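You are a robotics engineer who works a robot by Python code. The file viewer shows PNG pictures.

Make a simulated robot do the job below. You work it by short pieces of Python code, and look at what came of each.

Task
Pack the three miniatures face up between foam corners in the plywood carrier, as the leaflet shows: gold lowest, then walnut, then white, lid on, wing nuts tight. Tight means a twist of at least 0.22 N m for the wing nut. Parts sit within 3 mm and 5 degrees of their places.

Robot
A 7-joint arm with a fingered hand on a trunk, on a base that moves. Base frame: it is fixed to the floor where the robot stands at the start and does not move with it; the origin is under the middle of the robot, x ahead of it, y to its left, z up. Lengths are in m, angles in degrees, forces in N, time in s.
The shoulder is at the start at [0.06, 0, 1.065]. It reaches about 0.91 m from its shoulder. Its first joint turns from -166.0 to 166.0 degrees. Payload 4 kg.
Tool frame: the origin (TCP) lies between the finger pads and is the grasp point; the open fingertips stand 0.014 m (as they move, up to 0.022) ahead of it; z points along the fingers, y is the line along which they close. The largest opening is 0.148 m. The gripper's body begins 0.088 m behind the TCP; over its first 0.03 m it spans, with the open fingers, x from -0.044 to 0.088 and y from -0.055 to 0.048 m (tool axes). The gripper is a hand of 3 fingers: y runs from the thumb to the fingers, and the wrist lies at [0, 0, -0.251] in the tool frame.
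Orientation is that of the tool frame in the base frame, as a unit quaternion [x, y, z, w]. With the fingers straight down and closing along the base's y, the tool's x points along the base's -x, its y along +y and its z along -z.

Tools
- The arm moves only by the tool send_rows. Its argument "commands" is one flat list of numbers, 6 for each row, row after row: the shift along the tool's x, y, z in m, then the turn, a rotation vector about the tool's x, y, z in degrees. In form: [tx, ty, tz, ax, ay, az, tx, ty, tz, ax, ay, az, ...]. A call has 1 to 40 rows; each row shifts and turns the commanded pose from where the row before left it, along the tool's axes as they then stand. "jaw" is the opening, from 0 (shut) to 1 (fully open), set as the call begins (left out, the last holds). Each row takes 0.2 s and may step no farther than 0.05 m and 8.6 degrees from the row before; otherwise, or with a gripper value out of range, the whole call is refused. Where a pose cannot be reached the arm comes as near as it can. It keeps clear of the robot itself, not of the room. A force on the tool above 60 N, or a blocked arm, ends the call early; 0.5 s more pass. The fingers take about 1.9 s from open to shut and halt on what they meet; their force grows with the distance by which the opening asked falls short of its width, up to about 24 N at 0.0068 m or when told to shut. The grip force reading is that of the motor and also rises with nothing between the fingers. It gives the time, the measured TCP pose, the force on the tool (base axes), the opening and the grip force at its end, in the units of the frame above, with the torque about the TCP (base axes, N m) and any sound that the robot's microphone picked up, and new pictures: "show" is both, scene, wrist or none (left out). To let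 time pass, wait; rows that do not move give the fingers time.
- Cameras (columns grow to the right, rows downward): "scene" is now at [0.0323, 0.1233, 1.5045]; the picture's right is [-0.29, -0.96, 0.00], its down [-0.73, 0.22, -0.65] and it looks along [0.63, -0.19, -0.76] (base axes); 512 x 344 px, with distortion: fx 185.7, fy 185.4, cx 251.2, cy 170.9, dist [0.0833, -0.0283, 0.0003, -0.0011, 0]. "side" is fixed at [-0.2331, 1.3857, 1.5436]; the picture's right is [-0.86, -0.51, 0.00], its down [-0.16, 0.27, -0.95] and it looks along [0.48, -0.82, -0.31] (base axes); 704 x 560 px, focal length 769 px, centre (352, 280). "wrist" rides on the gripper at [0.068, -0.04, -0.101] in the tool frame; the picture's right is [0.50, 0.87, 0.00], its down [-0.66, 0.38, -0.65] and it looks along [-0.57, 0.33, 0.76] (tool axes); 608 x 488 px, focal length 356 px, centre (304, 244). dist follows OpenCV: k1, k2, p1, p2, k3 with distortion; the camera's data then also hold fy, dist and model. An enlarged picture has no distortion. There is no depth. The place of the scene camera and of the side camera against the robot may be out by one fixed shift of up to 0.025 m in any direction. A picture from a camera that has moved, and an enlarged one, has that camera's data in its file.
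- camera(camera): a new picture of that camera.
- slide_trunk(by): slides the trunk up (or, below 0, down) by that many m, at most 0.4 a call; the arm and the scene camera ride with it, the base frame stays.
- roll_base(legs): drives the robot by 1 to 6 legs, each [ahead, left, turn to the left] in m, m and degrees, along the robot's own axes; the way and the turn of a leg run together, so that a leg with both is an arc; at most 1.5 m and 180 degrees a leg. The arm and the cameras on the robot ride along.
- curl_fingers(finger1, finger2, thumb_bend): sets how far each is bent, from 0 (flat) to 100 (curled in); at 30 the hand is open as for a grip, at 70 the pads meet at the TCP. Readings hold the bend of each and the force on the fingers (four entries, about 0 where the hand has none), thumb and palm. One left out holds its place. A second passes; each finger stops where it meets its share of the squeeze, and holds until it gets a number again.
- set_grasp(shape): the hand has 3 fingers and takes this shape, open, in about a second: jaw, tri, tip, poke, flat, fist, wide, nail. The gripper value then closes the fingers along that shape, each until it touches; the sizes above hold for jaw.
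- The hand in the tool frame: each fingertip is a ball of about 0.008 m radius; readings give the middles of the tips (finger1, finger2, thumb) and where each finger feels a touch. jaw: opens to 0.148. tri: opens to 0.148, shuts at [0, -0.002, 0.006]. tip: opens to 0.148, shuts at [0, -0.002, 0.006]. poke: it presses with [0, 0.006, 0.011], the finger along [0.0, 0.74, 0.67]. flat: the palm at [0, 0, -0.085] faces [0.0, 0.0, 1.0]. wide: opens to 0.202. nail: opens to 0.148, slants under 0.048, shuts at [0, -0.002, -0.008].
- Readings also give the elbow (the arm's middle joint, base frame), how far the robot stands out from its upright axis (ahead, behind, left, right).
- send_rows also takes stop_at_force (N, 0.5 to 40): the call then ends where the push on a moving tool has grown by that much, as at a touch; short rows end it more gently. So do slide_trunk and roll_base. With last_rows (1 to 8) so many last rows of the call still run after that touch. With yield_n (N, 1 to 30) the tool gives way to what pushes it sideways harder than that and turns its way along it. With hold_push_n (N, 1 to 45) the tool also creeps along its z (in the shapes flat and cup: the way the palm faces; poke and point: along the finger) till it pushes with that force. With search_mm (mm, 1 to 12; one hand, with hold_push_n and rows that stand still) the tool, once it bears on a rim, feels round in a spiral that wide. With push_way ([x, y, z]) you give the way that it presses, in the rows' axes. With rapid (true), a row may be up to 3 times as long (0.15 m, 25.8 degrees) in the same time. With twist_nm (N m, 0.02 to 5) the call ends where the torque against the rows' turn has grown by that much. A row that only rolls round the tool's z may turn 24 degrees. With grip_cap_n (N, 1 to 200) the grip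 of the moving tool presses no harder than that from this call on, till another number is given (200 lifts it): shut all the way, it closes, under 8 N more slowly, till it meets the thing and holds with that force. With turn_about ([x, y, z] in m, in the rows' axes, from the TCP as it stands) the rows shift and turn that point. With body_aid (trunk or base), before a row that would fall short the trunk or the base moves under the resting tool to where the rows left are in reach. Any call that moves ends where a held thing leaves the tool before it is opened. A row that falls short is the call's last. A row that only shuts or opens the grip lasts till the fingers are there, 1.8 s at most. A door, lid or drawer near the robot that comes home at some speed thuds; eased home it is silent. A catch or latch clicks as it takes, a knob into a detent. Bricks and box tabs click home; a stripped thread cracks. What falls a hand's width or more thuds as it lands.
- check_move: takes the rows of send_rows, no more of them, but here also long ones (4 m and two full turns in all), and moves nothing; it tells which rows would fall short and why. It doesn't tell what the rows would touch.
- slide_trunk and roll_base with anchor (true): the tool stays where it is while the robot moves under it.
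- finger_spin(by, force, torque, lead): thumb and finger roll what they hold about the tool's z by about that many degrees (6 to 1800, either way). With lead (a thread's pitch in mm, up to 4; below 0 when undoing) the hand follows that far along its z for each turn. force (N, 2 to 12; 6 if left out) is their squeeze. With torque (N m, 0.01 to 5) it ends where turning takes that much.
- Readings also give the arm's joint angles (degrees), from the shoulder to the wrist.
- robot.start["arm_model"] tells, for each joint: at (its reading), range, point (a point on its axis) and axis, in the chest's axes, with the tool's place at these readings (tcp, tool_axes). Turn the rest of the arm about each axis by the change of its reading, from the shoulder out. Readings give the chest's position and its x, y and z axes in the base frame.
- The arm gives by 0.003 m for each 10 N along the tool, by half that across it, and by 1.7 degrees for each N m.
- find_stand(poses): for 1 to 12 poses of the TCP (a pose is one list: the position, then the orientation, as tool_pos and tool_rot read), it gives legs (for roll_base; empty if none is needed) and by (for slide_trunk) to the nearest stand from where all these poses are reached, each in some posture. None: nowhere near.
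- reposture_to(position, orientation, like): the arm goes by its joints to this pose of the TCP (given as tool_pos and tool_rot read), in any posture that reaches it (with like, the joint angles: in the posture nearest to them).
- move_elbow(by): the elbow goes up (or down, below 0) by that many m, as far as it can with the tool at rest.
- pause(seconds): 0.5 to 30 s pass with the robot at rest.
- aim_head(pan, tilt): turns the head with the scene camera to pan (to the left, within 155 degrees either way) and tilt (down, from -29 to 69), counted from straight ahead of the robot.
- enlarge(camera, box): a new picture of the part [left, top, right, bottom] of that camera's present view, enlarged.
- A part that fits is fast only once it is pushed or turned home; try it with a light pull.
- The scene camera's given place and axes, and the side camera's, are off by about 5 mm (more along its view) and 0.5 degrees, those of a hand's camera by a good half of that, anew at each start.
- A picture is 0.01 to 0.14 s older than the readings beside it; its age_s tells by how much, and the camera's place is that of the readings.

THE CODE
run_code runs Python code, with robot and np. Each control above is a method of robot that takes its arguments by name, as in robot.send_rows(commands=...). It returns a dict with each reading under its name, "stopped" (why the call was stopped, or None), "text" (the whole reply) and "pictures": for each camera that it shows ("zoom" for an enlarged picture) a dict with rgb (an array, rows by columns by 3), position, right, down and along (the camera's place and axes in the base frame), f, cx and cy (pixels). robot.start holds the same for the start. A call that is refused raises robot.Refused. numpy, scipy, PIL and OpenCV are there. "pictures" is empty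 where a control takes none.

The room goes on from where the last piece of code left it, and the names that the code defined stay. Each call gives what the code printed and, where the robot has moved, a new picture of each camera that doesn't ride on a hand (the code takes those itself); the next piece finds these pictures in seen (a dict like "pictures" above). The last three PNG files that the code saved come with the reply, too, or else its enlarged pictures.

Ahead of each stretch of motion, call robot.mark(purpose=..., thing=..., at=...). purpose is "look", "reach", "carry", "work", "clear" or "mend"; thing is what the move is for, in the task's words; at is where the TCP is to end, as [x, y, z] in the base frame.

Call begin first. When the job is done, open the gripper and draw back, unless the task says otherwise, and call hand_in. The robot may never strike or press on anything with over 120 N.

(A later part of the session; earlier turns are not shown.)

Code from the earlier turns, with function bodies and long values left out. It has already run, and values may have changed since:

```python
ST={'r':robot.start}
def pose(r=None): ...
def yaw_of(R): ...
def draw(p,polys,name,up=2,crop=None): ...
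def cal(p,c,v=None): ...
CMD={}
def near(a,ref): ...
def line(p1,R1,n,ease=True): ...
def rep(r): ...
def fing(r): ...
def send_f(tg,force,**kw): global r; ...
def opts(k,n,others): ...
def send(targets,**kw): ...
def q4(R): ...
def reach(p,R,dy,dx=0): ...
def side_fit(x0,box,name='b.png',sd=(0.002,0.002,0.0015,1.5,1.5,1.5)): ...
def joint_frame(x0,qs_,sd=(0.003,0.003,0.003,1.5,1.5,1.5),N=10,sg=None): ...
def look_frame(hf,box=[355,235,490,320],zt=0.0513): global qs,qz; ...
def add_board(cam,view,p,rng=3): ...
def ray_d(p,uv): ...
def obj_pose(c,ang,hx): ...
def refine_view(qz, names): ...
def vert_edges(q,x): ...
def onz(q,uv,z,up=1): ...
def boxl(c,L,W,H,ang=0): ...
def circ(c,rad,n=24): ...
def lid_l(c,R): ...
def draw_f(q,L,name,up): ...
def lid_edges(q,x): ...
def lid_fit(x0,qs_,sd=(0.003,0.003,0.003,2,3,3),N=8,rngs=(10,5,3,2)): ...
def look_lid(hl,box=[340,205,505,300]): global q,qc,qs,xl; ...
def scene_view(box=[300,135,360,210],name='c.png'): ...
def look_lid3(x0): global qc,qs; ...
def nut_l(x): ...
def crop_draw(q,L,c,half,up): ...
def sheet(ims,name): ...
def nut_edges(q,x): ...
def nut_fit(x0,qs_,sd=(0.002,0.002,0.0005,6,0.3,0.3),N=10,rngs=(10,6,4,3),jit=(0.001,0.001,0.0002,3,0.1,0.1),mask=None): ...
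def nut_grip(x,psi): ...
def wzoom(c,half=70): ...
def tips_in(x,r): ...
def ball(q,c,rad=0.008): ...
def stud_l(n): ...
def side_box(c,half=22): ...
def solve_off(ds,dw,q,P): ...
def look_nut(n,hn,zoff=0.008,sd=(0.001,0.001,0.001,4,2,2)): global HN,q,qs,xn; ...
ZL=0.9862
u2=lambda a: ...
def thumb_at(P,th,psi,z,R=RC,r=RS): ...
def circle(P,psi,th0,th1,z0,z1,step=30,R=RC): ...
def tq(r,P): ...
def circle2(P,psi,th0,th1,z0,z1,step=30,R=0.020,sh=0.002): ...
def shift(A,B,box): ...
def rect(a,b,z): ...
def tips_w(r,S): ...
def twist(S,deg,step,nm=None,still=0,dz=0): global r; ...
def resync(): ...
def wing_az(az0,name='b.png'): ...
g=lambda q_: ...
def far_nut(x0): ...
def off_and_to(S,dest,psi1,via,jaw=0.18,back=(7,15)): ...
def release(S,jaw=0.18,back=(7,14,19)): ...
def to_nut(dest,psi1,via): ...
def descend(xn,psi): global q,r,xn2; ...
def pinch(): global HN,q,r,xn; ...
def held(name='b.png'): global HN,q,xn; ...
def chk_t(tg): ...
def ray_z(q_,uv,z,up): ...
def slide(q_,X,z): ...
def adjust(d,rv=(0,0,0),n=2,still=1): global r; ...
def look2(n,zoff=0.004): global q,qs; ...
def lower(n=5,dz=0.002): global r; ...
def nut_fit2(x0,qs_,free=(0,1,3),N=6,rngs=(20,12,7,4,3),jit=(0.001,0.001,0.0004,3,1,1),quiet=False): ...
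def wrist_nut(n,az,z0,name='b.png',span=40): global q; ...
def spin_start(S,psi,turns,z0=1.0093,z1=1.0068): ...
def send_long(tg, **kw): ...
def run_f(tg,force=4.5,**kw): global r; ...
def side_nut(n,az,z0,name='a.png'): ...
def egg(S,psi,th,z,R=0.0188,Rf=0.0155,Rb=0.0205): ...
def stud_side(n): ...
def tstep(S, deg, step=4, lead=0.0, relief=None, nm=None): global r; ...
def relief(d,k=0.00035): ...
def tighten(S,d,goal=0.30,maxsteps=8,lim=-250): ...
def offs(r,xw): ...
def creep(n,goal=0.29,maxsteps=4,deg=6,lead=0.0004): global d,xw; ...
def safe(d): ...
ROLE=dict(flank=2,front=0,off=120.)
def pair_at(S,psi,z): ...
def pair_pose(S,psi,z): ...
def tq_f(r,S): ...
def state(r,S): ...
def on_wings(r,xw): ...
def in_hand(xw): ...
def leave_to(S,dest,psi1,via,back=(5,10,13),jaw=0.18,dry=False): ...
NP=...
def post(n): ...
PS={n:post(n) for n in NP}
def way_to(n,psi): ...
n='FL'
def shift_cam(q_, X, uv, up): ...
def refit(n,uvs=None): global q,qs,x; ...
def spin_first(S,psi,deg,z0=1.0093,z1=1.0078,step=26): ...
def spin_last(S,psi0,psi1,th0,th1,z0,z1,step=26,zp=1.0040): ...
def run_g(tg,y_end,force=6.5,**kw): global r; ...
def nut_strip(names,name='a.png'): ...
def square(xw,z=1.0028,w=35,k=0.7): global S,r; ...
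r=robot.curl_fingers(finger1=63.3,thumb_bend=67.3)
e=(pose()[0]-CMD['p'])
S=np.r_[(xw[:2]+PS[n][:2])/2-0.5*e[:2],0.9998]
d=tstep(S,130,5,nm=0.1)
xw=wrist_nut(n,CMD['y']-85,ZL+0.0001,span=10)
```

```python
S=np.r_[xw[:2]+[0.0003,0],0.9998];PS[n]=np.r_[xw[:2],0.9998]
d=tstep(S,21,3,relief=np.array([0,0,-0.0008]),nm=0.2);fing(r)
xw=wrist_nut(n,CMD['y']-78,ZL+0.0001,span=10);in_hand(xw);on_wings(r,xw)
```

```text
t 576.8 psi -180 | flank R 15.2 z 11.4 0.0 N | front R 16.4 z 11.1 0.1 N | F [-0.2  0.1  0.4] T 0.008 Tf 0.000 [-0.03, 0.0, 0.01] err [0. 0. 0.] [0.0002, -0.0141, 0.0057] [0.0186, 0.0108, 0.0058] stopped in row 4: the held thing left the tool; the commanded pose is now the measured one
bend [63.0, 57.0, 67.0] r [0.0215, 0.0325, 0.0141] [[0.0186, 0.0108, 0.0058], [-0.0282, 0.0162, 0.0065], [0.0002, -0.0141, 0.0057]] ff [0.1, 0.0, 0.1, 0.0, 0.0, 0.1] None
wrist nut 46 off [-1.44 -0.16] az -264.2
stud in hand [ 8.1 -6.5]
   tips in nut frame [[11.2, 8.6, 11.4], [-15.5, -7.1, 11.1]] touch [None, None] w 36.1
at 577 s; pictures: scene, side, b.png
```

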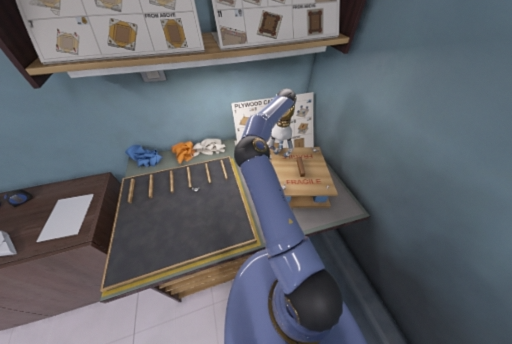

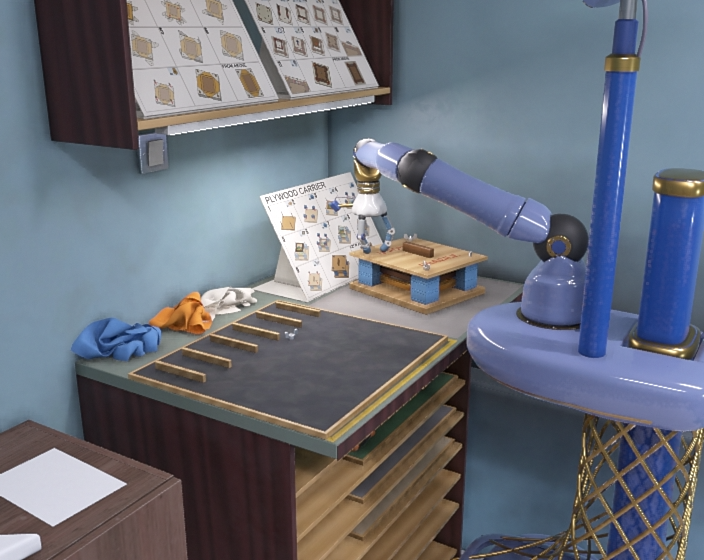

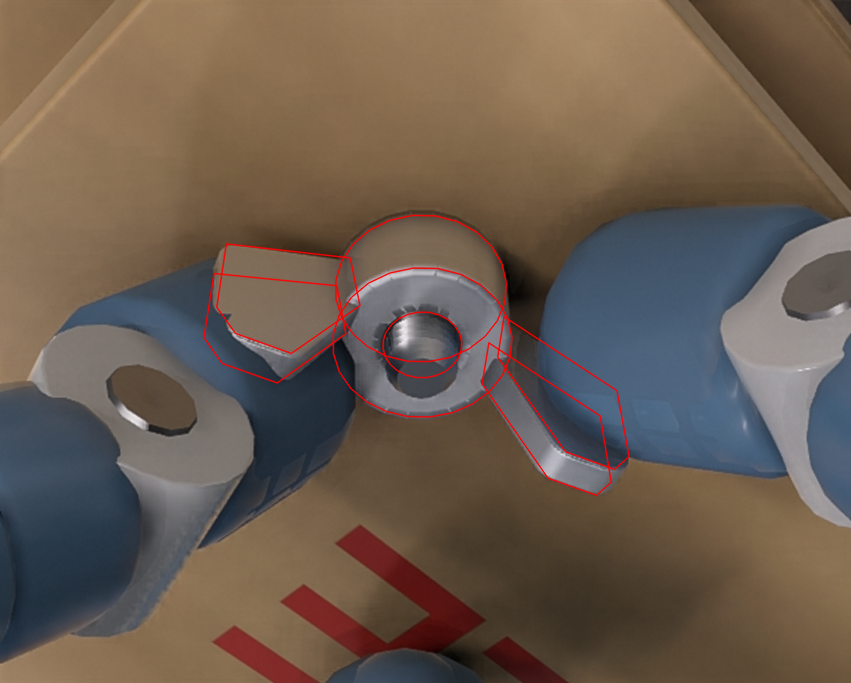

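```python
S=np.r_[xw[:2]+[0.0003,0],0.9998];PS[n]=np.r_[xw[:2],0.9998]
d=tstep(S,30,3,relief=np.array([0,0,-0.0008]),nm=0.27);fing(r)
xw=wrist_nut(n,CMD['y']-78,ZL+0.0001,span=10);in_hand(xw);on_wings(r,xw)
```

```text
t 579.9 psi -210 | flank R 14.6 z 11.8 0.1 N | front R 17.6 z 11.2 0.1 N | F [-2.04  1.86  3.99] T 0.134 Tf 0.000 [0.08, 0.18, 0.16] err [-0.6  0.1  1.2] [0.0002, -0.0141, 0.0057] [0.0196, 0.0112, 0.0061] 
bend [62.0, 57.0, 67.0] r [0.0226, 0.0337, 0.0141] [[0.0196, 0.0112, 0.0061], [-0.0296, 0.0162, 0.0058], [0.0002, -0.0141, 0.0057]] ff [0.1, 0.1, 0.0, 0.0, 0.1, 0.1] None
wrist nut 41 off [-0.01  0.76] az -290.8
stud in hand [ 8.8 -6.3]
   tips in nut frame [[11.0, 8.2, 11.8], [-17.1, -6.9, 11.2]] touch [None, None] w 39.5
at 580 s; pictures: scene, side, b.png
```

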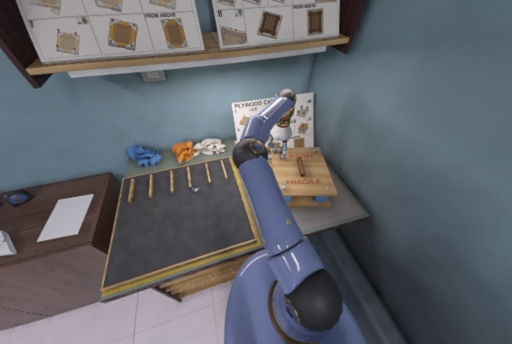

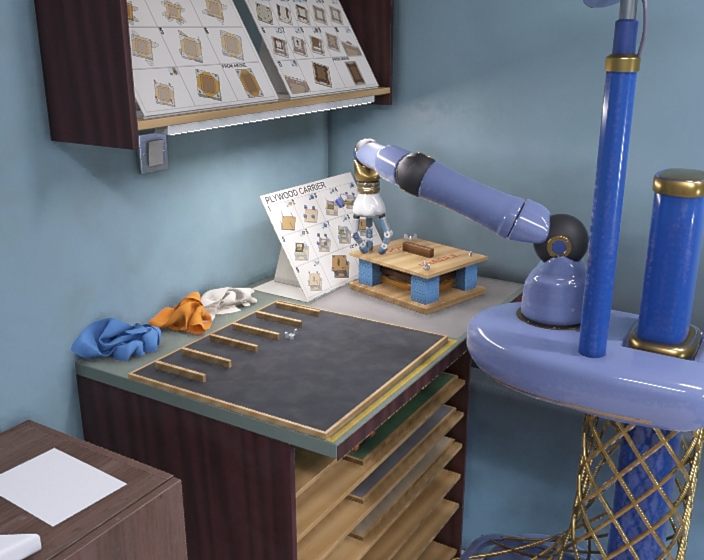

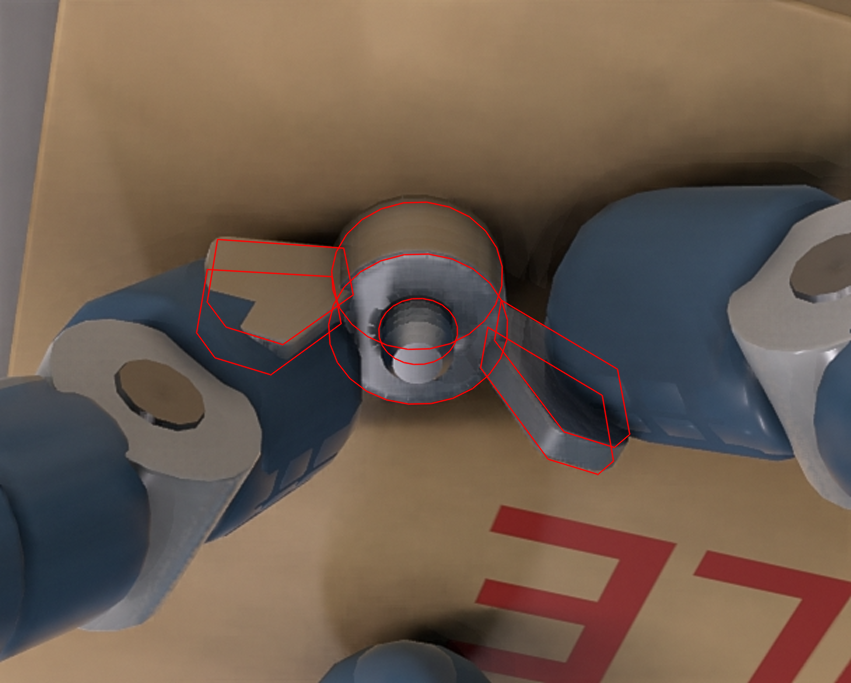

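```python
c=robot.camera(camera='wrist');print(c['text'][:900])
print(r['text'])
```

```text
taken
time_s: 579.9
tool_pos: [0.7313, -0.3323, 1.0039]
tool_rot: [0.966, -0.259, -0.015, 0.003]
ft_force: [-5.0, 3.2, 6.6]
mean force: [-2.04, 1.86, 3.99]
wrist_torque: [0.08, 0.18, 0.16]
finger_gap: 0.0168
gripper_force: 0.0
shape: fingers
bend: [62.0, 57.0, 67.0]
finger forces: [0.1, 0.1, 0.0, 0.0, 0.1, 0.1]
fingertips: [[0.0196, 0.0112, 0.0061], [-0.0296, 0.0162, 0.0058], [0.0002, -0.0141, 0.0057]]
joint angles: [-13.4, 68.3, -74.6, 63.3, 62.5, 88.1, 73.5]
elbow: [0.4926, -0.1189, 1.2536]
joints allow a turn about the tool's z of: [100.0, -260.0]
trunk travel left (down, up): [-0.574, 0.016]
robot x, y, heading: [0.119, -0.1609, -0.5]
stands out: [0.728, 0.352, 0.319, 0.308]
chest position: [0.118, -0.1554, 1.1397]
chest axes: [[1.0, -0.0065, 0.0004], [0.0065, 1.0, -0.0003], [-0.0004, 0.0003, 1.0]]
head pan, tilt: [-16.7, 49.2]
at 580 s; pictures: none, as the robot has not moved
```

```python
e=(pose()[0]-CMD['p']);S=np.r_[(xw[:2]+PS[n][:2])/2-0.5*e[:2],0.9998];PS[n]=np.r_[xw[:2],0.9998]
d=tstep(S,18,3,nm=0.18);fing(r)
xw=wrist_nut(n,CMD['y']-78,ZL+0.0001,span=10);in_hand(xw);on_wings(r,xw)
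```

```text
t 581.9 psi -228 | flank R 13.9 z 10.6 0.0 N | front R 16.6 z 10.2 0.8 N | F [-0.12  1.67  3.91] T 0.082 Tf 0.013 [-0.25, -0.18, 0.1] err [ 0.2 -0.1 -0.1] [0.0002, -0.0141, 0.0057] [0.0186, 0.01, 0.0058] 
bend [62.0, 57.0, 67.0] r [0.0211, 0.0337, 0.0141] [[0.0186, 0.01, 0.0058], [-0.0296, 0.0162, 0.0058], [0.0002, -0.0141, 0.0057]] ff [0.8, 0.1, 0.1, 0.1, 0.0, 0.1] [[0.0146, 0.0113, 0.0069], None, None]
wrist nut 40 off [1.27 0.04] az -308.3
stud in hand [ 9.3 -6.1]
   tips in nut frame [[10.6, 8.2, 10.6], [-16.3, -5.8, 10.2]] touch [None, [-16.9, -1.6, 9.2]] w 40.0
at 582 s; pictures: scene, side, b.png
```

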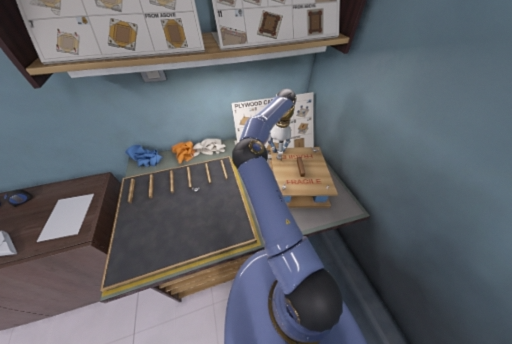

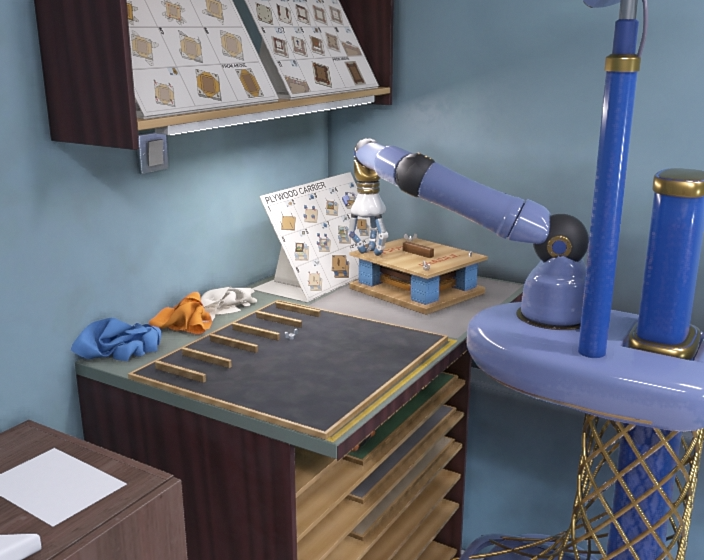

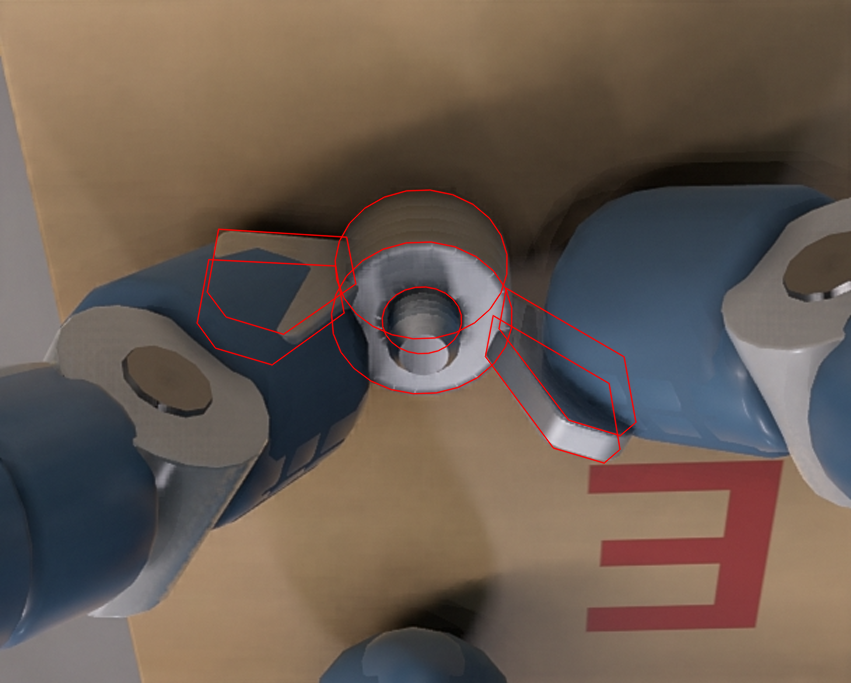

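```python
print(r['text'][:700]);tips_w(r,S)
qs=cal(robot.enlarge(camera='side',box=side_box(post(n)+[0,0,0.008],22))['pictures']['zoom'],'side','side0');draw(qs,stud_l(n),'a.png',1.6)
qs=cal(robot.enlarge(camera='side',box=[335,205,495,320])['pictures']['zoom'],'side','side0');draw(qs,sum([stud_l(m) for m in NP],[]),'c.png',1.8)
```

```text
time_s: 581.9
tool_pos: [0.733, -0.3293, 1.0026]
tool_rot: [0.913, -0.408, -0.013, -0.001]
ft_force: [-0.4, 2.1, 2.3]
mean force: [-0.12, 1.67, 3.91]
wrist_torque: [-0.25, -0.18, 0.1]
finger_gap: 0.0158
gripper_force: 0.4
shape: fingers
bend: [62.0, 57.0, 67.0]
finger forces: [0.8, 0.1, 0.1, 0.1, 0.0, 0.1]
fingertips: [[0.0186, 0.01, 0.0058], [-0.0296, 0.0162, 0.0058], [0.0002, -0.0141, 0.0057]]
touch: [[0.0146, 0.0113, 0.0069], -, -]
joint angles: [-13.5, 68.6, -75.2, 63.4, 63.9, 88.7, 91.4]
elbow: [0.4939, -0.1168, 1.2517]
joints allow a turn about the tool's z of: [80.0, -280.0]
trunk travel left (down, up): [-0.574, 0.016]
robot x, y, heading: [0.119, -0.1609, -0.5]
stands out: [0.724, 0
tips rel stud [[ -4.6 -15.9  10.2]
 [-41.3  15.8  11.5]
 [  1.1  13.9  10.6]] R [16.6 44.3 13.9] az [-106.  159.   85.]
at 582 s; pictures: a.png, c.png
```

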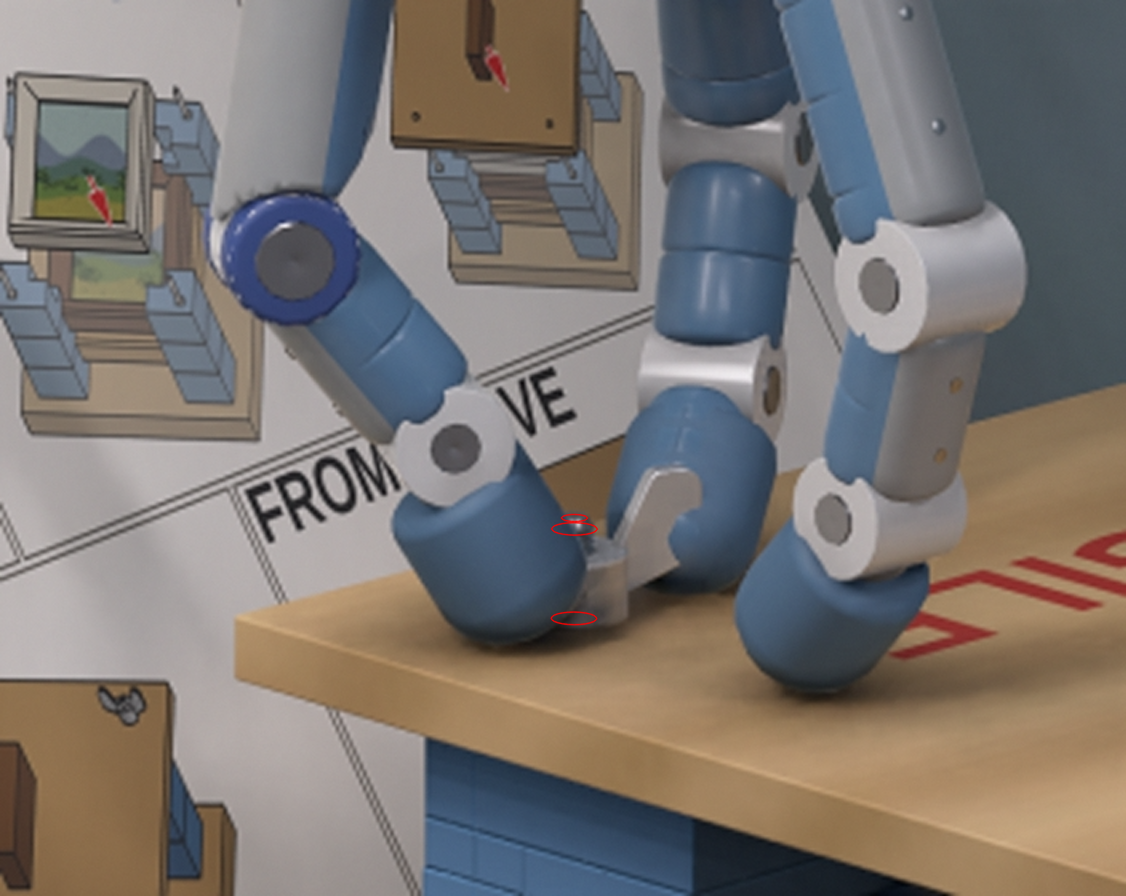

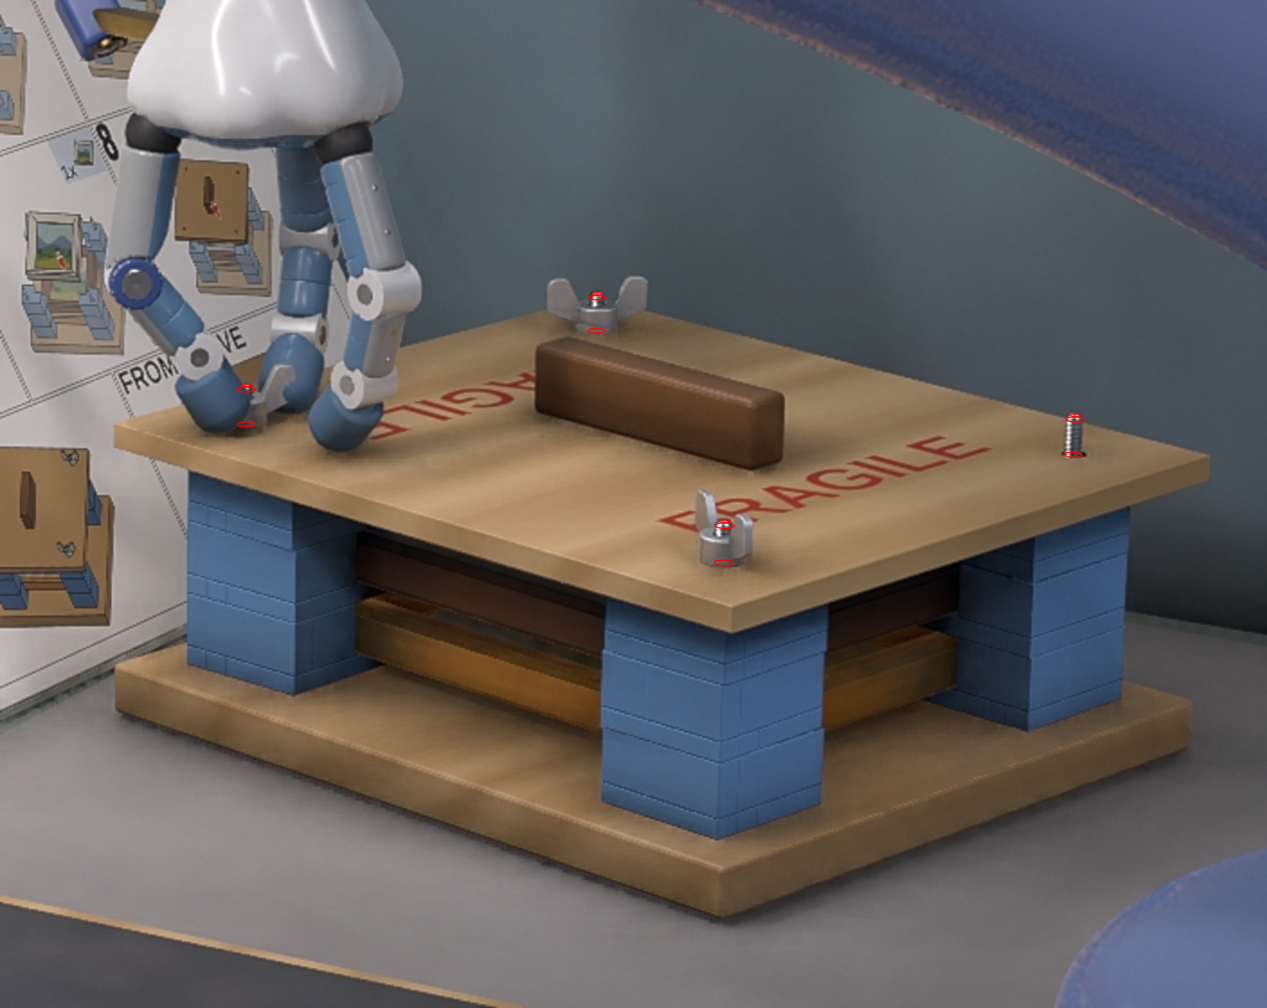

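```python
e=(pose()[0]-CMD['p']);S=np.r_[(xw[:2]+PS[n][:2])/2-0.5*e[:2],0.9998];PS[n]=np.r_[xw[:2],0.9998]
d=tstep(S,72,4,relief=np.array([0,0,0.0007]),nm=0.16);fing(r)
xw=wrist_nut(n,CMD['y']-78,ZL+0.0001,span=10);in_hand(xw);on_wings(r,xw)
```

```text
t 585.0 psi -268 | flank R 14.8 z 10.5 6.8 N | front R 17.5 z 10.0 4.8 N | F [ 1.1  2.6 -0.4] T 0.243 Tf 0.196 [0.06, -0.06, 0.26] err [0. 0. 0.] [-0.0001, -0.0121, 0.0067] [0.0214, 0.0119, 0.0067] stopped in row 11: the torque grew by the amount asked; the commanded pose is now the measured one
bend [61.0, 57.0, 69.0] r [0.0245, 0.0337, 0.0121] [[0.0214, 0.0119, 0.0067], [-0.0296, 0.0162, 0.0058], [-0.0001, -0.0121, 0.0067]] ff [4.8, 0.0, 0.0, 0.0, 6.8, 0.0] [[0.0178, 0.0117, 0.0074], None, [0.0038, -0.0198, 0.0092]]
wrist nut 38 off [1.61 0.25] az -339.0
stud in hand [ 8.6 -6.8]
   tips in nut frame [[11.0, 7.3, 10.5], [-18.7, -5.2, 10.0]] touch [[17.0, 1.2, 7.8], [-17.4, -1.8, 9.4]] w 49.1
at 585 s; pictures: scene, side, b.png
```

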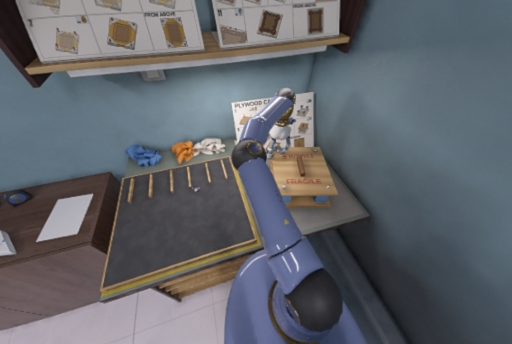

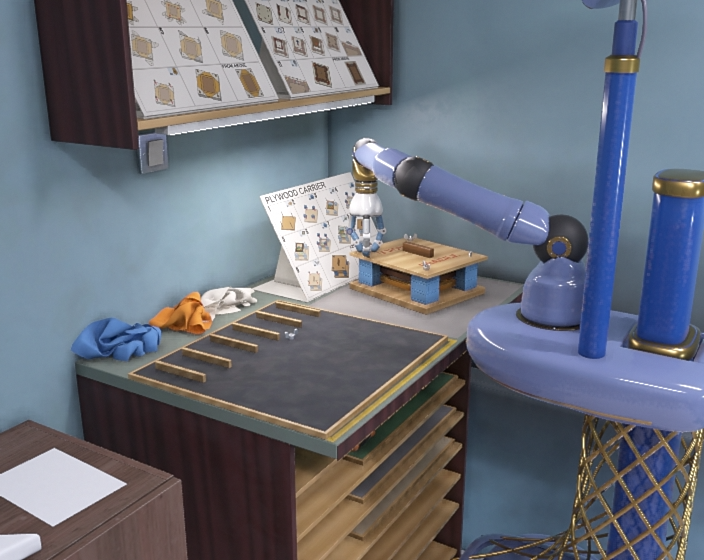

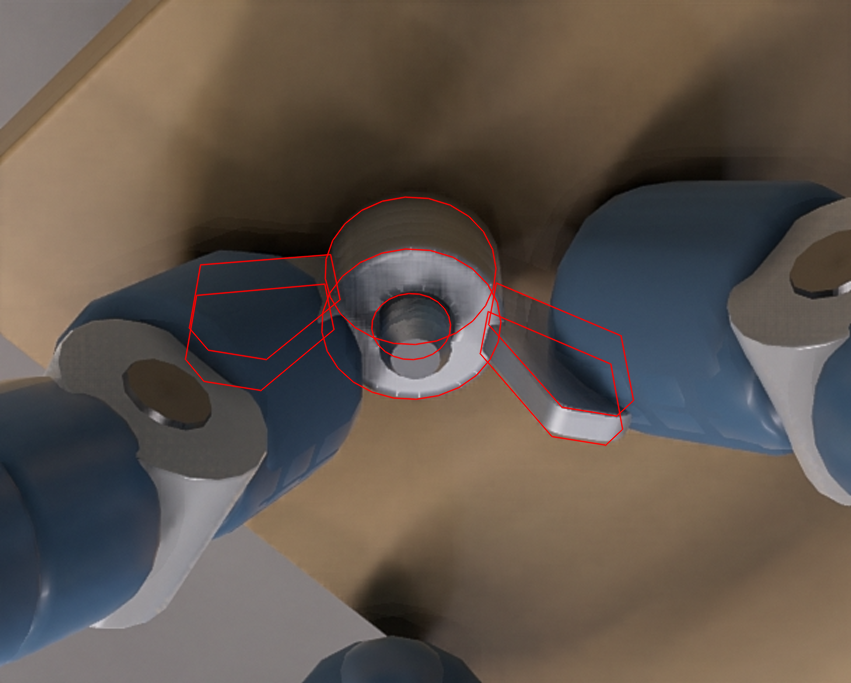

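```python
S=np.r_[xw[:2],0.9998];PS[n]=S.copy();az0=xw[3]
d=tstep(S,5,2.5);fing(r)
xw=wrist_nut(n,az0-2,ZL+0.0001,span=0);in_hand(xw);on_wings(r,xw)
```

```text
t 585.9 psi -273 | flank R 12.8 z 11.4 7.4 N | front R 20.2 z 9.7 5.2 N | F [-2.65  2.37  2.57] T 0.169 Tf 0.209 [0.0, -0.02, 0.16] err [-2.   1.5  0.1] [0.0005, -0.0123, 0.0059] [0.0222, 0.0112, 0.0071] 
bend [61.0, 57.0, 68.0] r [0.0249, 0.0337, 0.0123] [[0.0222, 0.0112, 0.0071], [-0.0296, 0.0162, 0.0058], [0.0005, -0.0123, 0.0059]] ff [5.2, 0.0, 0.0, 0.1, 7.4, 0.1] [[0.0201, 0.0097, 0.0066], None, [0.0037, -0.0195, 0.0081]]
wrist nut 33 off [-0.5   0.67] az -340.8
stud in hand [10.3 -6.6]
   tips in nut frame [[10.2, 7.3, 11.4], [-19.7, -4.0, 9.7]] touch [[15.7, 1.7, 9.0], [-17.6, -2.6, 10.2]] w 52.3
at 586 s; pictures: scene, side, b.png
```

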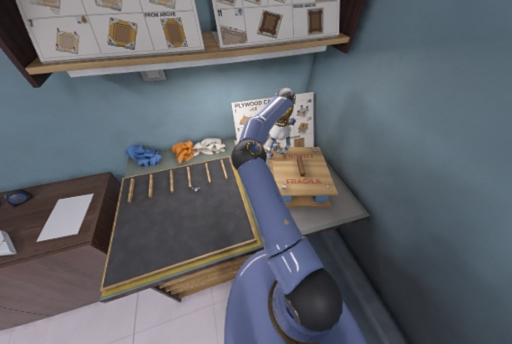

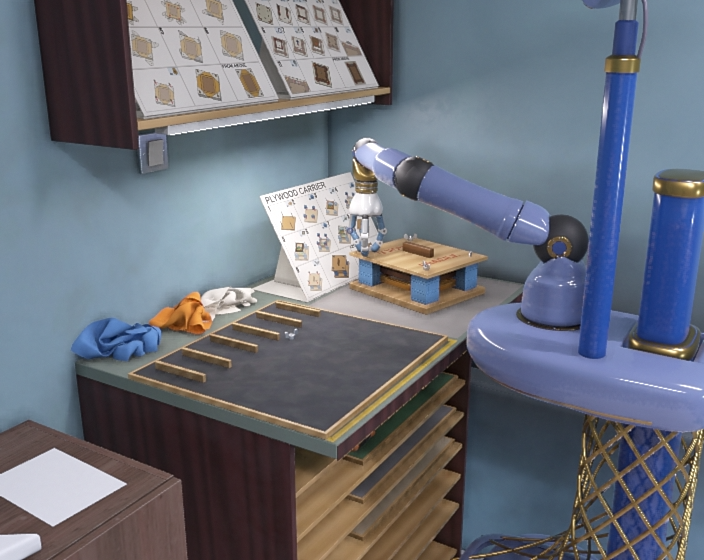

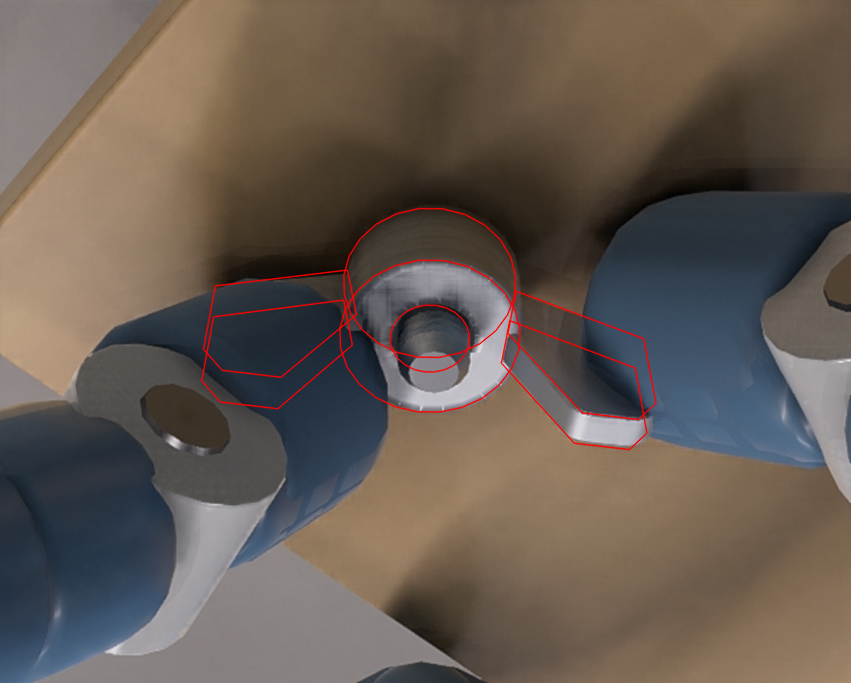

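```python
OO=np.array([0.0072,-0.0079,0])
xw0=xw.copy();xw0[3]=-340
robot.mark(purpose='mend',thing='wing nut',at=[float(v) for v in pair_pose(np.r_[xw[:2],1],-255,1.003)[0]])
psi=square(xw0,z=1.0032,k=0.3);d=state(r,S);fing(r)
xw=wrist_nut(n,-340,ZL+0.0001,span=0);in_hand(xw);on_wings(r,xw)
```

```text
t 587.2 stop stopped in row 4: the held thing left the tool; the commanded pose is now the measured one p [ 0.7404 -0.3226  1.0035] err [0. 0. 0.] rot [0. 0. 0.] F [0.5, 0.4, -0.2] T [-0.03, 0.0, 0.05] gap 0.0151 ff [1.9, 0.1, 0.0, 0.1, 1.8, 0.1]
t 587.2 psi -255 | flank R 16.0 z 11.7 1.8 N | front R 14.6 z 11.5 1.9 N | F [ 0.5  0.4 -0.2] T 0.043 Tf 0.056 [-0.03, 0.0, 0.05] err [0. 0. 0.] [-0.0005, -0.0139, 0.0054] [0.018, 0.01, 0.0055] stopped in row 4: the held thing left the tool; the commanded pose is now the measured one
bend [63.0, 57.0, 67.0] r [0.0206, 0.0337, 0.0139] [[0.018, 0.01, 0.0055], [-0.0296, 0.0162, 0.0058], [-0.0005, -0.0139, 0.0054]] ff [1.9, 0.1, 0.0, 0.1, 1.8, 0.1] [[0.0139, 0.0108, 0.0061], None, [0.0062, -0.0183, -0.0011]]
wrist nut 37 off [0.48 0.12] az -340.7
stud in hand [ 6.9 -8.2]
   tips in nut frame [[12.6, 9.2, 11.7], [-13.9, -5.3, 11.5]] touch [[16.0, 1.6, 17.9], [-14.1, -1.1, 11.0]] w 34.3
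at 587 s; pictures: scene, side, b.png
```

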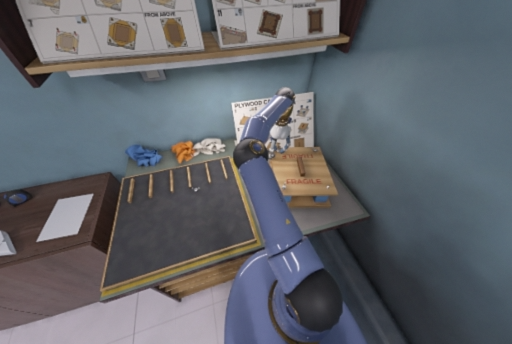

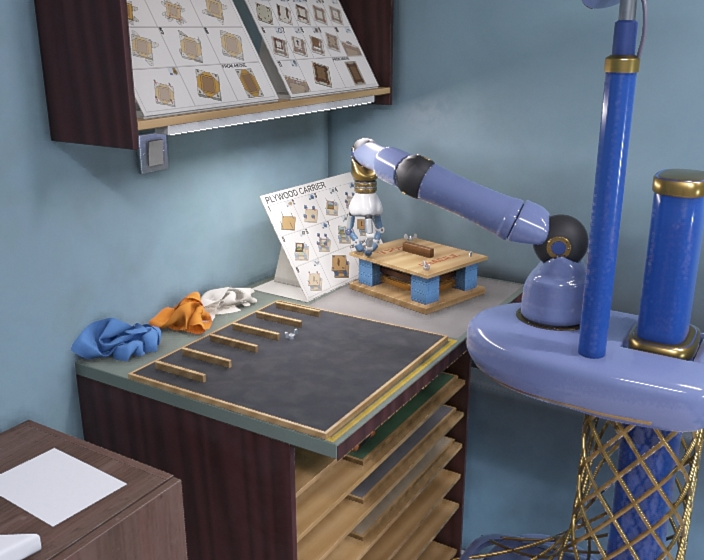

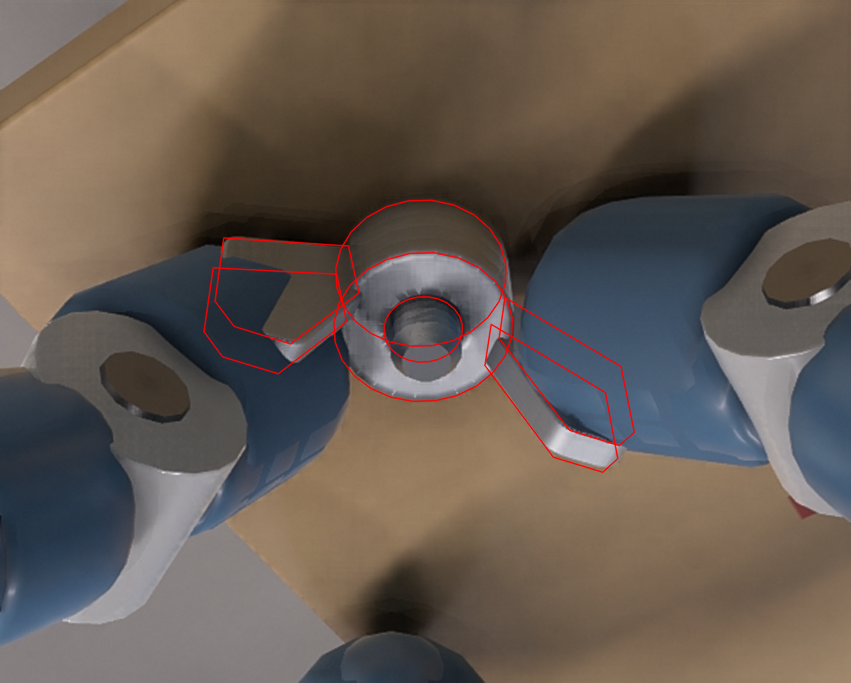

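```python
S=np.r_[xw[:2],0.9998];PS[n]=S.copy();az0=xw[3]
robot.mark(purpose='work',thing='wing nut',at=[float(v) for v in pair_pose(S,-268,1.0025)[0]])
r=robot.curl_fingers(thumb_bend=68.7);ST['r']=r;d=state(r,S)
if d['fa']<8:
    d=tstep(S,10,2.5,relief=np.array([0,0,-0.0012]));fing(r)
xw=wrist_nut(n,az0-1,ZL+0.0001,span=0);in_hand(xw);on_wings(r,xw)
```

```text
t 588.4 psi -255 | flank R 13.7 z 11.8 2.7 N | front R 16.8 z 10.5 1.8 N | F [1.57 0.64 0.1 ] T 0.078 Tf 0.057 [0.0, 0.02, 0.09] err [ 0.2  0.2 -0.3] [-0.0002, -0.0109, 0.005] [0.0192, 0.0118, 0.0062] 
t 590.3 psi -270 | flank R 12.4 z 10.1 0.6 N | front R 15.3 z 10.7 1.0 N | F [0.44 1.89 4.26] T -0.012 Tf 0.019 [-0.01, 0.01, -0.01] err [0. 0. 0.] [-0.0006, -0.0119, 0.006] [0.0174, 0.0085, 0.0054] stopped in row 6: the held thing left the tool; the commanded pose is now the measured one
bend [64.0, 57.0, 68.0] r [0.0194, 0.0337, 0.0119] [[0.0174, 0.0085, 0.0054], [-0.0296, 0.0162, 0.0058], [-0.0006, -0.0119, 0.006]] ff [1.0, 0.0, 0.0, 0.1, 0.6, 0.1] [[0.0141, 0.0093, 0.005], None, [0.0049, -0.0109, 0.0038]]
wrist nut 32 off [-1.22 -0.59] az -348.5
stud in hand [ 7.6 -6.9]
   tips in nut frame [[10.4, 8.7, 10.1], [-13.0, -5.1, 10.7]] touch [[8.4, 3.4, 12.2], [-13.2, -1.7, 11.2]] w 41.0
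at 590 s; pictures: scene, side, b.png
```

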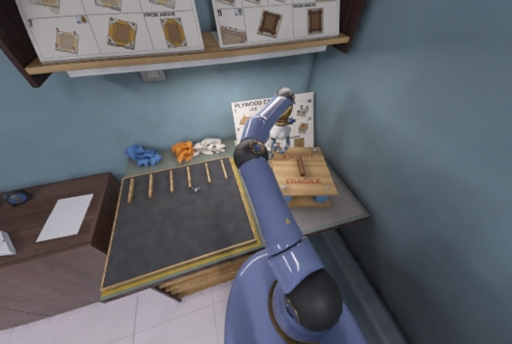

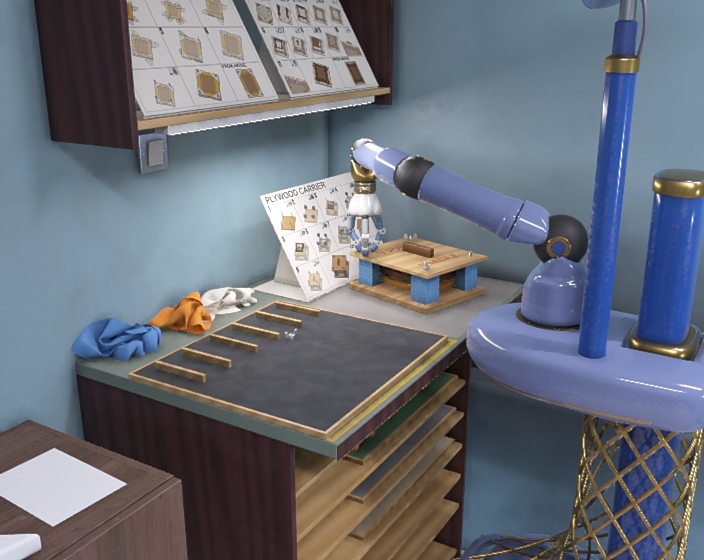

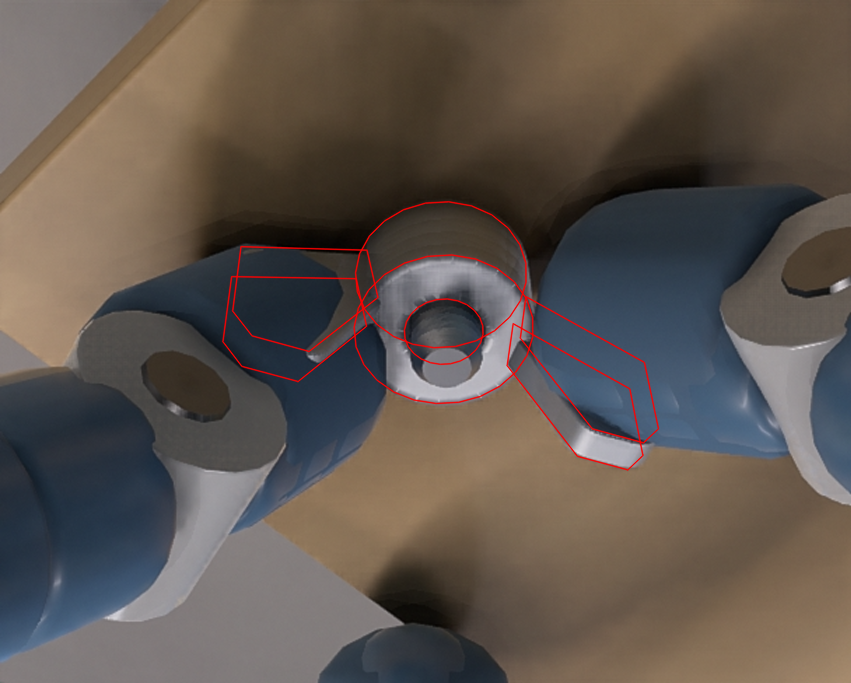

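```python
S=np.r_[(xw[:2]+PS[n][:2])/2,0.9998];PS[n]=S.copy();az0=xw[3]
d=tstep(S,21,3,nm=0.3);fing(r)
xw=wrist_nut(n,CMD['y']-75,ZL+0.0001,span=10);in_hand(xw);on_wings(r,xw)
```

```text
t 591.4 psi -274 | flank R 14.4 z 9.7 2.2 N | front R 18.3 z 10.7 3.0 N | F [ 0.2 -1.2 -0.5] T 0.079 Tf 0.090 [0.01, -0.02, 0.08] err [0. 0. 0.] [0.0002, -0.0117, 0.0071] [0.0212, 0.0132, 0.0061] stopped in row 3: the held thing left the tool; the commanded pose is now the measured one
bend [61.0, 57.0, 68.0] r [0.025, 0.0337, 0.0117] [[0.0212, 0.0132, 0.0061], [-0.0296, 0.0162, 0.0058], [0.0002, -0.0117, 0.0071]] ff [3.0, 0.0, 0.0, 0.0, 2.2, 0.0] [[0.0166, 0.0139, 0.0061], None, [0.0048, -0.0195, 0.0094]]
wrist nut 36 off [ 0.89 -0.19] az -350.2
stud in hand [ 7.5 -7.9]
   tips in nut frame [[11.3, 8.1, 9.7], [-17.9, -6.3, 10.7]] touch [[17.7, 1.8, 7.1], [-17.5, -1.7, 10.9]] w 44.0
at 591 s; pictures: scene, side, b.png
```

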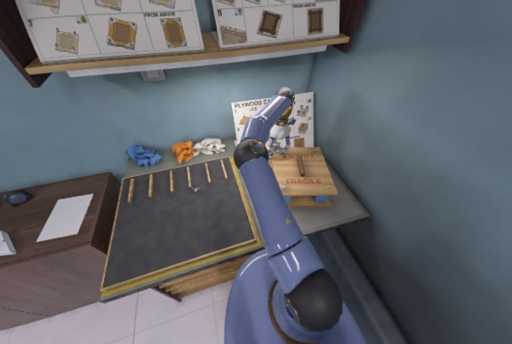

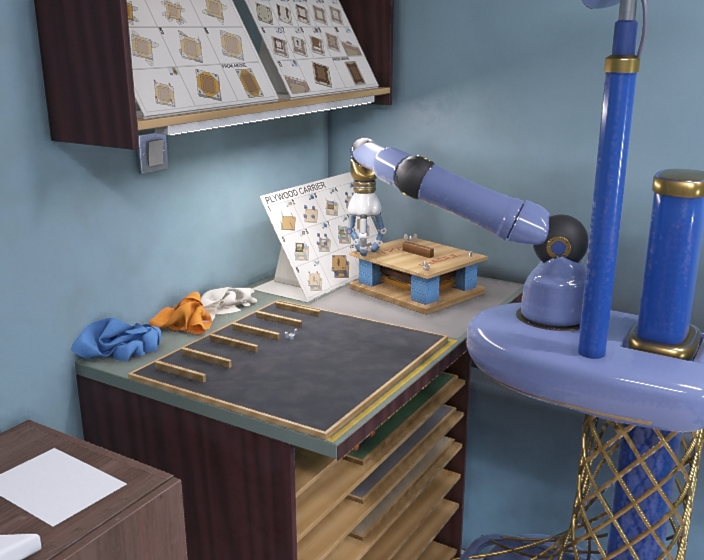

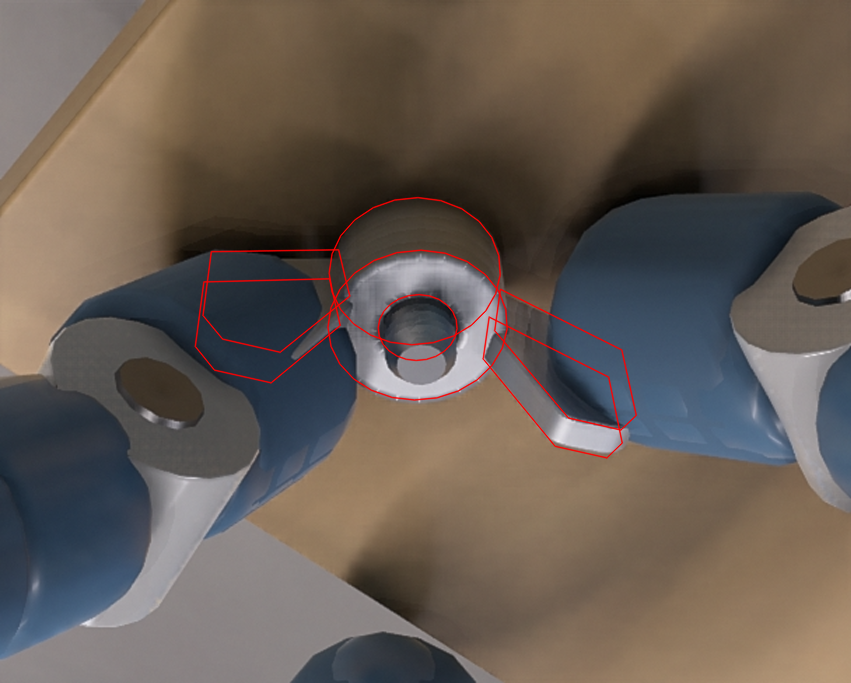

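```python
S=np.r_[(xw[:2]+PS[n][:2])/2,0.9998];PS[n]=S.copy();az0=xw[3]
r=robot.curl_fingers(finger1=63.6,thumb_bend=68.5);ST['r']=r;d=state(r,S);fing(r)
xw=wrist_nut(n,az0,ZL+0.0001,span=0);in_hand(xw);on_wings(r,xw)
```

```text
t 592.4 psi -274 | flank R 14.3 z 10.9 1.8 N | front R 15.6 z 10.4 3.5 N | F [-0.73 -1.41  0.  ] T 0.070 Tf 0.079 [0.03, -0.03, 0.07] err [ 0.  -0.1 -0.1] [0.0004, -0.0123, 0.0058] [0.0196, 0.0105, 0.0063] 
bend [63.0, 57.0, 68.0] r [0.0222, 0.0337, 0.0123] [[0.0196, 0.0105, 0.0063], [-0.0296, 0.0162, 0.0058], [0.0004, -0.0123, 0.0058]] ff [3.5, 0.0, 0.0, 0.0, 1.8, 0.0] [[0.016, 0.01, 0.006], None, [0.0048, -0.019, 0.008]]
wrist nut 34 off [ 0.23 -0.11] az -348.8
stud in hand [ 7.2 -7.9]
   tips in nut frame [[12.2, 7.3, 10.9], [-14.8, -5.2, 10.4]] touch [[17.5, 1.3, 8.5], [-13.4, -1.9, 10.8]] w 45.3
at 592 s; pictures: scene, side, b.png
```

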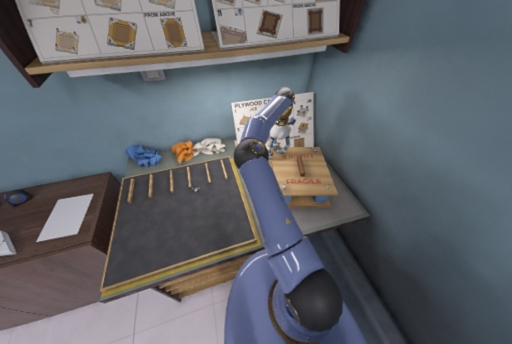

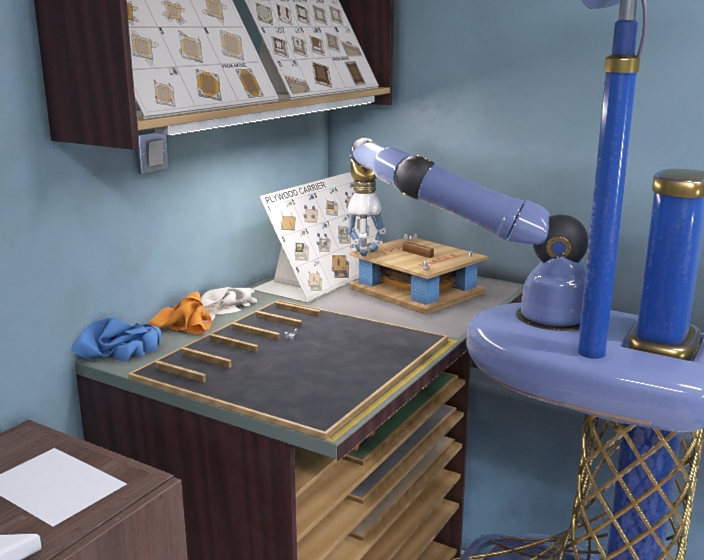

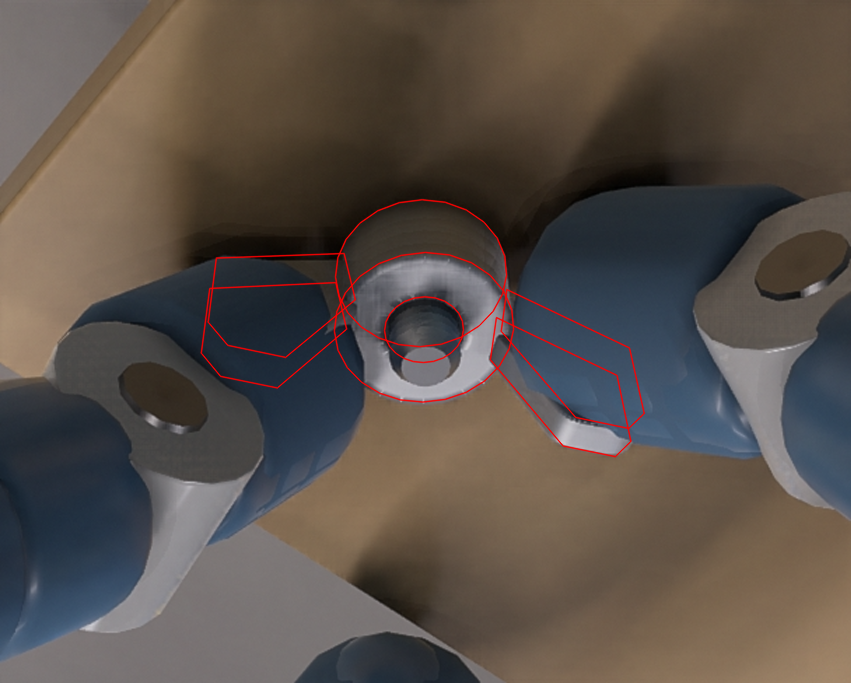

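```python
OO=np.array([0.0081,-0.0074,0])
xw0=xw.copy();xw0[3]=-349.3
def square(xw,z=1.0028,w=35,k=0.7):
    global S,r
    e=(pose()[0]-CMD['p'])*k;S=np.r_[xw[:2]-e[:2],0.9998];PS[n]=np.r_[xw[:2],0.9998]
    psi=CMD['y']+((xw[3]-CMD['y']+ROLE['off']-w+90)%180-90)
    tp=pair_pose(S,psi,z-e[2]);m=max(2,int(np.ceil(abs(psi-CMD['y'])/7)));y0=CMD['y']
    r=send(line(tp[0],tp[1],m,ease=False));CMD['y']=near(yaw_of(CMD['R']),psi);rep(r);return psi
robot.mark(purpose='mend',thing='wing nut',at=[float(v) for v in pair_pose(S,-262,1.0026)[0]])
psi=square(xw0,z=1.0026,w=32);d=state(r,S);fing(r)
xw=wrist_nut(n,-349.3,ZL+0.0001,span=0);in_hand(xw);on_wings(r,xw)
```

```text
t 593.6 stop stopped in row 2: the held thing left the tool; the commanded pose is now the measured one p [ 0.7401 -0.3238  1.0039] err [0. 0. 0.] rot [0. 0. 0.] F [0.0, 0.5, 0.9] T [0.0, -0.01, 0.02] gap 0.0145 ff [0.2, 0.0, 0.0, 0.0, 0.1, 0.1]
t 593.6 psi -261 | flank R 13.2 z 11.7 0.1 N | front R 17.2 z 9.9 0.2 N | F [0.  0.5 0.9] T 0.018 Tf 0.000 [0.0, -0.01, 0.02] err [0. 0. 0.] [-0.0005, -0.0119, 0.0058] [0.0198, 0.0104, 0.0074] stopped in row 2: the held thing left the tool; the commanded pose is now the measured one
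bend [62.0, 57.0, 68.0] r [0.0224, 0.0337, 0.0119] [[0.0198, 0.0104, 0.0074], [-0.0296, 0.0162, 0.0058], [-0.0005, -0.0119, 0.0058]] ff [0.2, 0.0, 0.0, 0.0, 0.1, 0.1] None
wrist nut 42 off [-0.99 -0.39] az -348.7
stud in hand [ 7.1 -7.4]
   tips in nut frame [[9.8, 10.2, 11.7], [-13.4, -9.1, 9.9]] touch [None, None] w 32.4
at 594 s; pictures: scene, side, b.png
```

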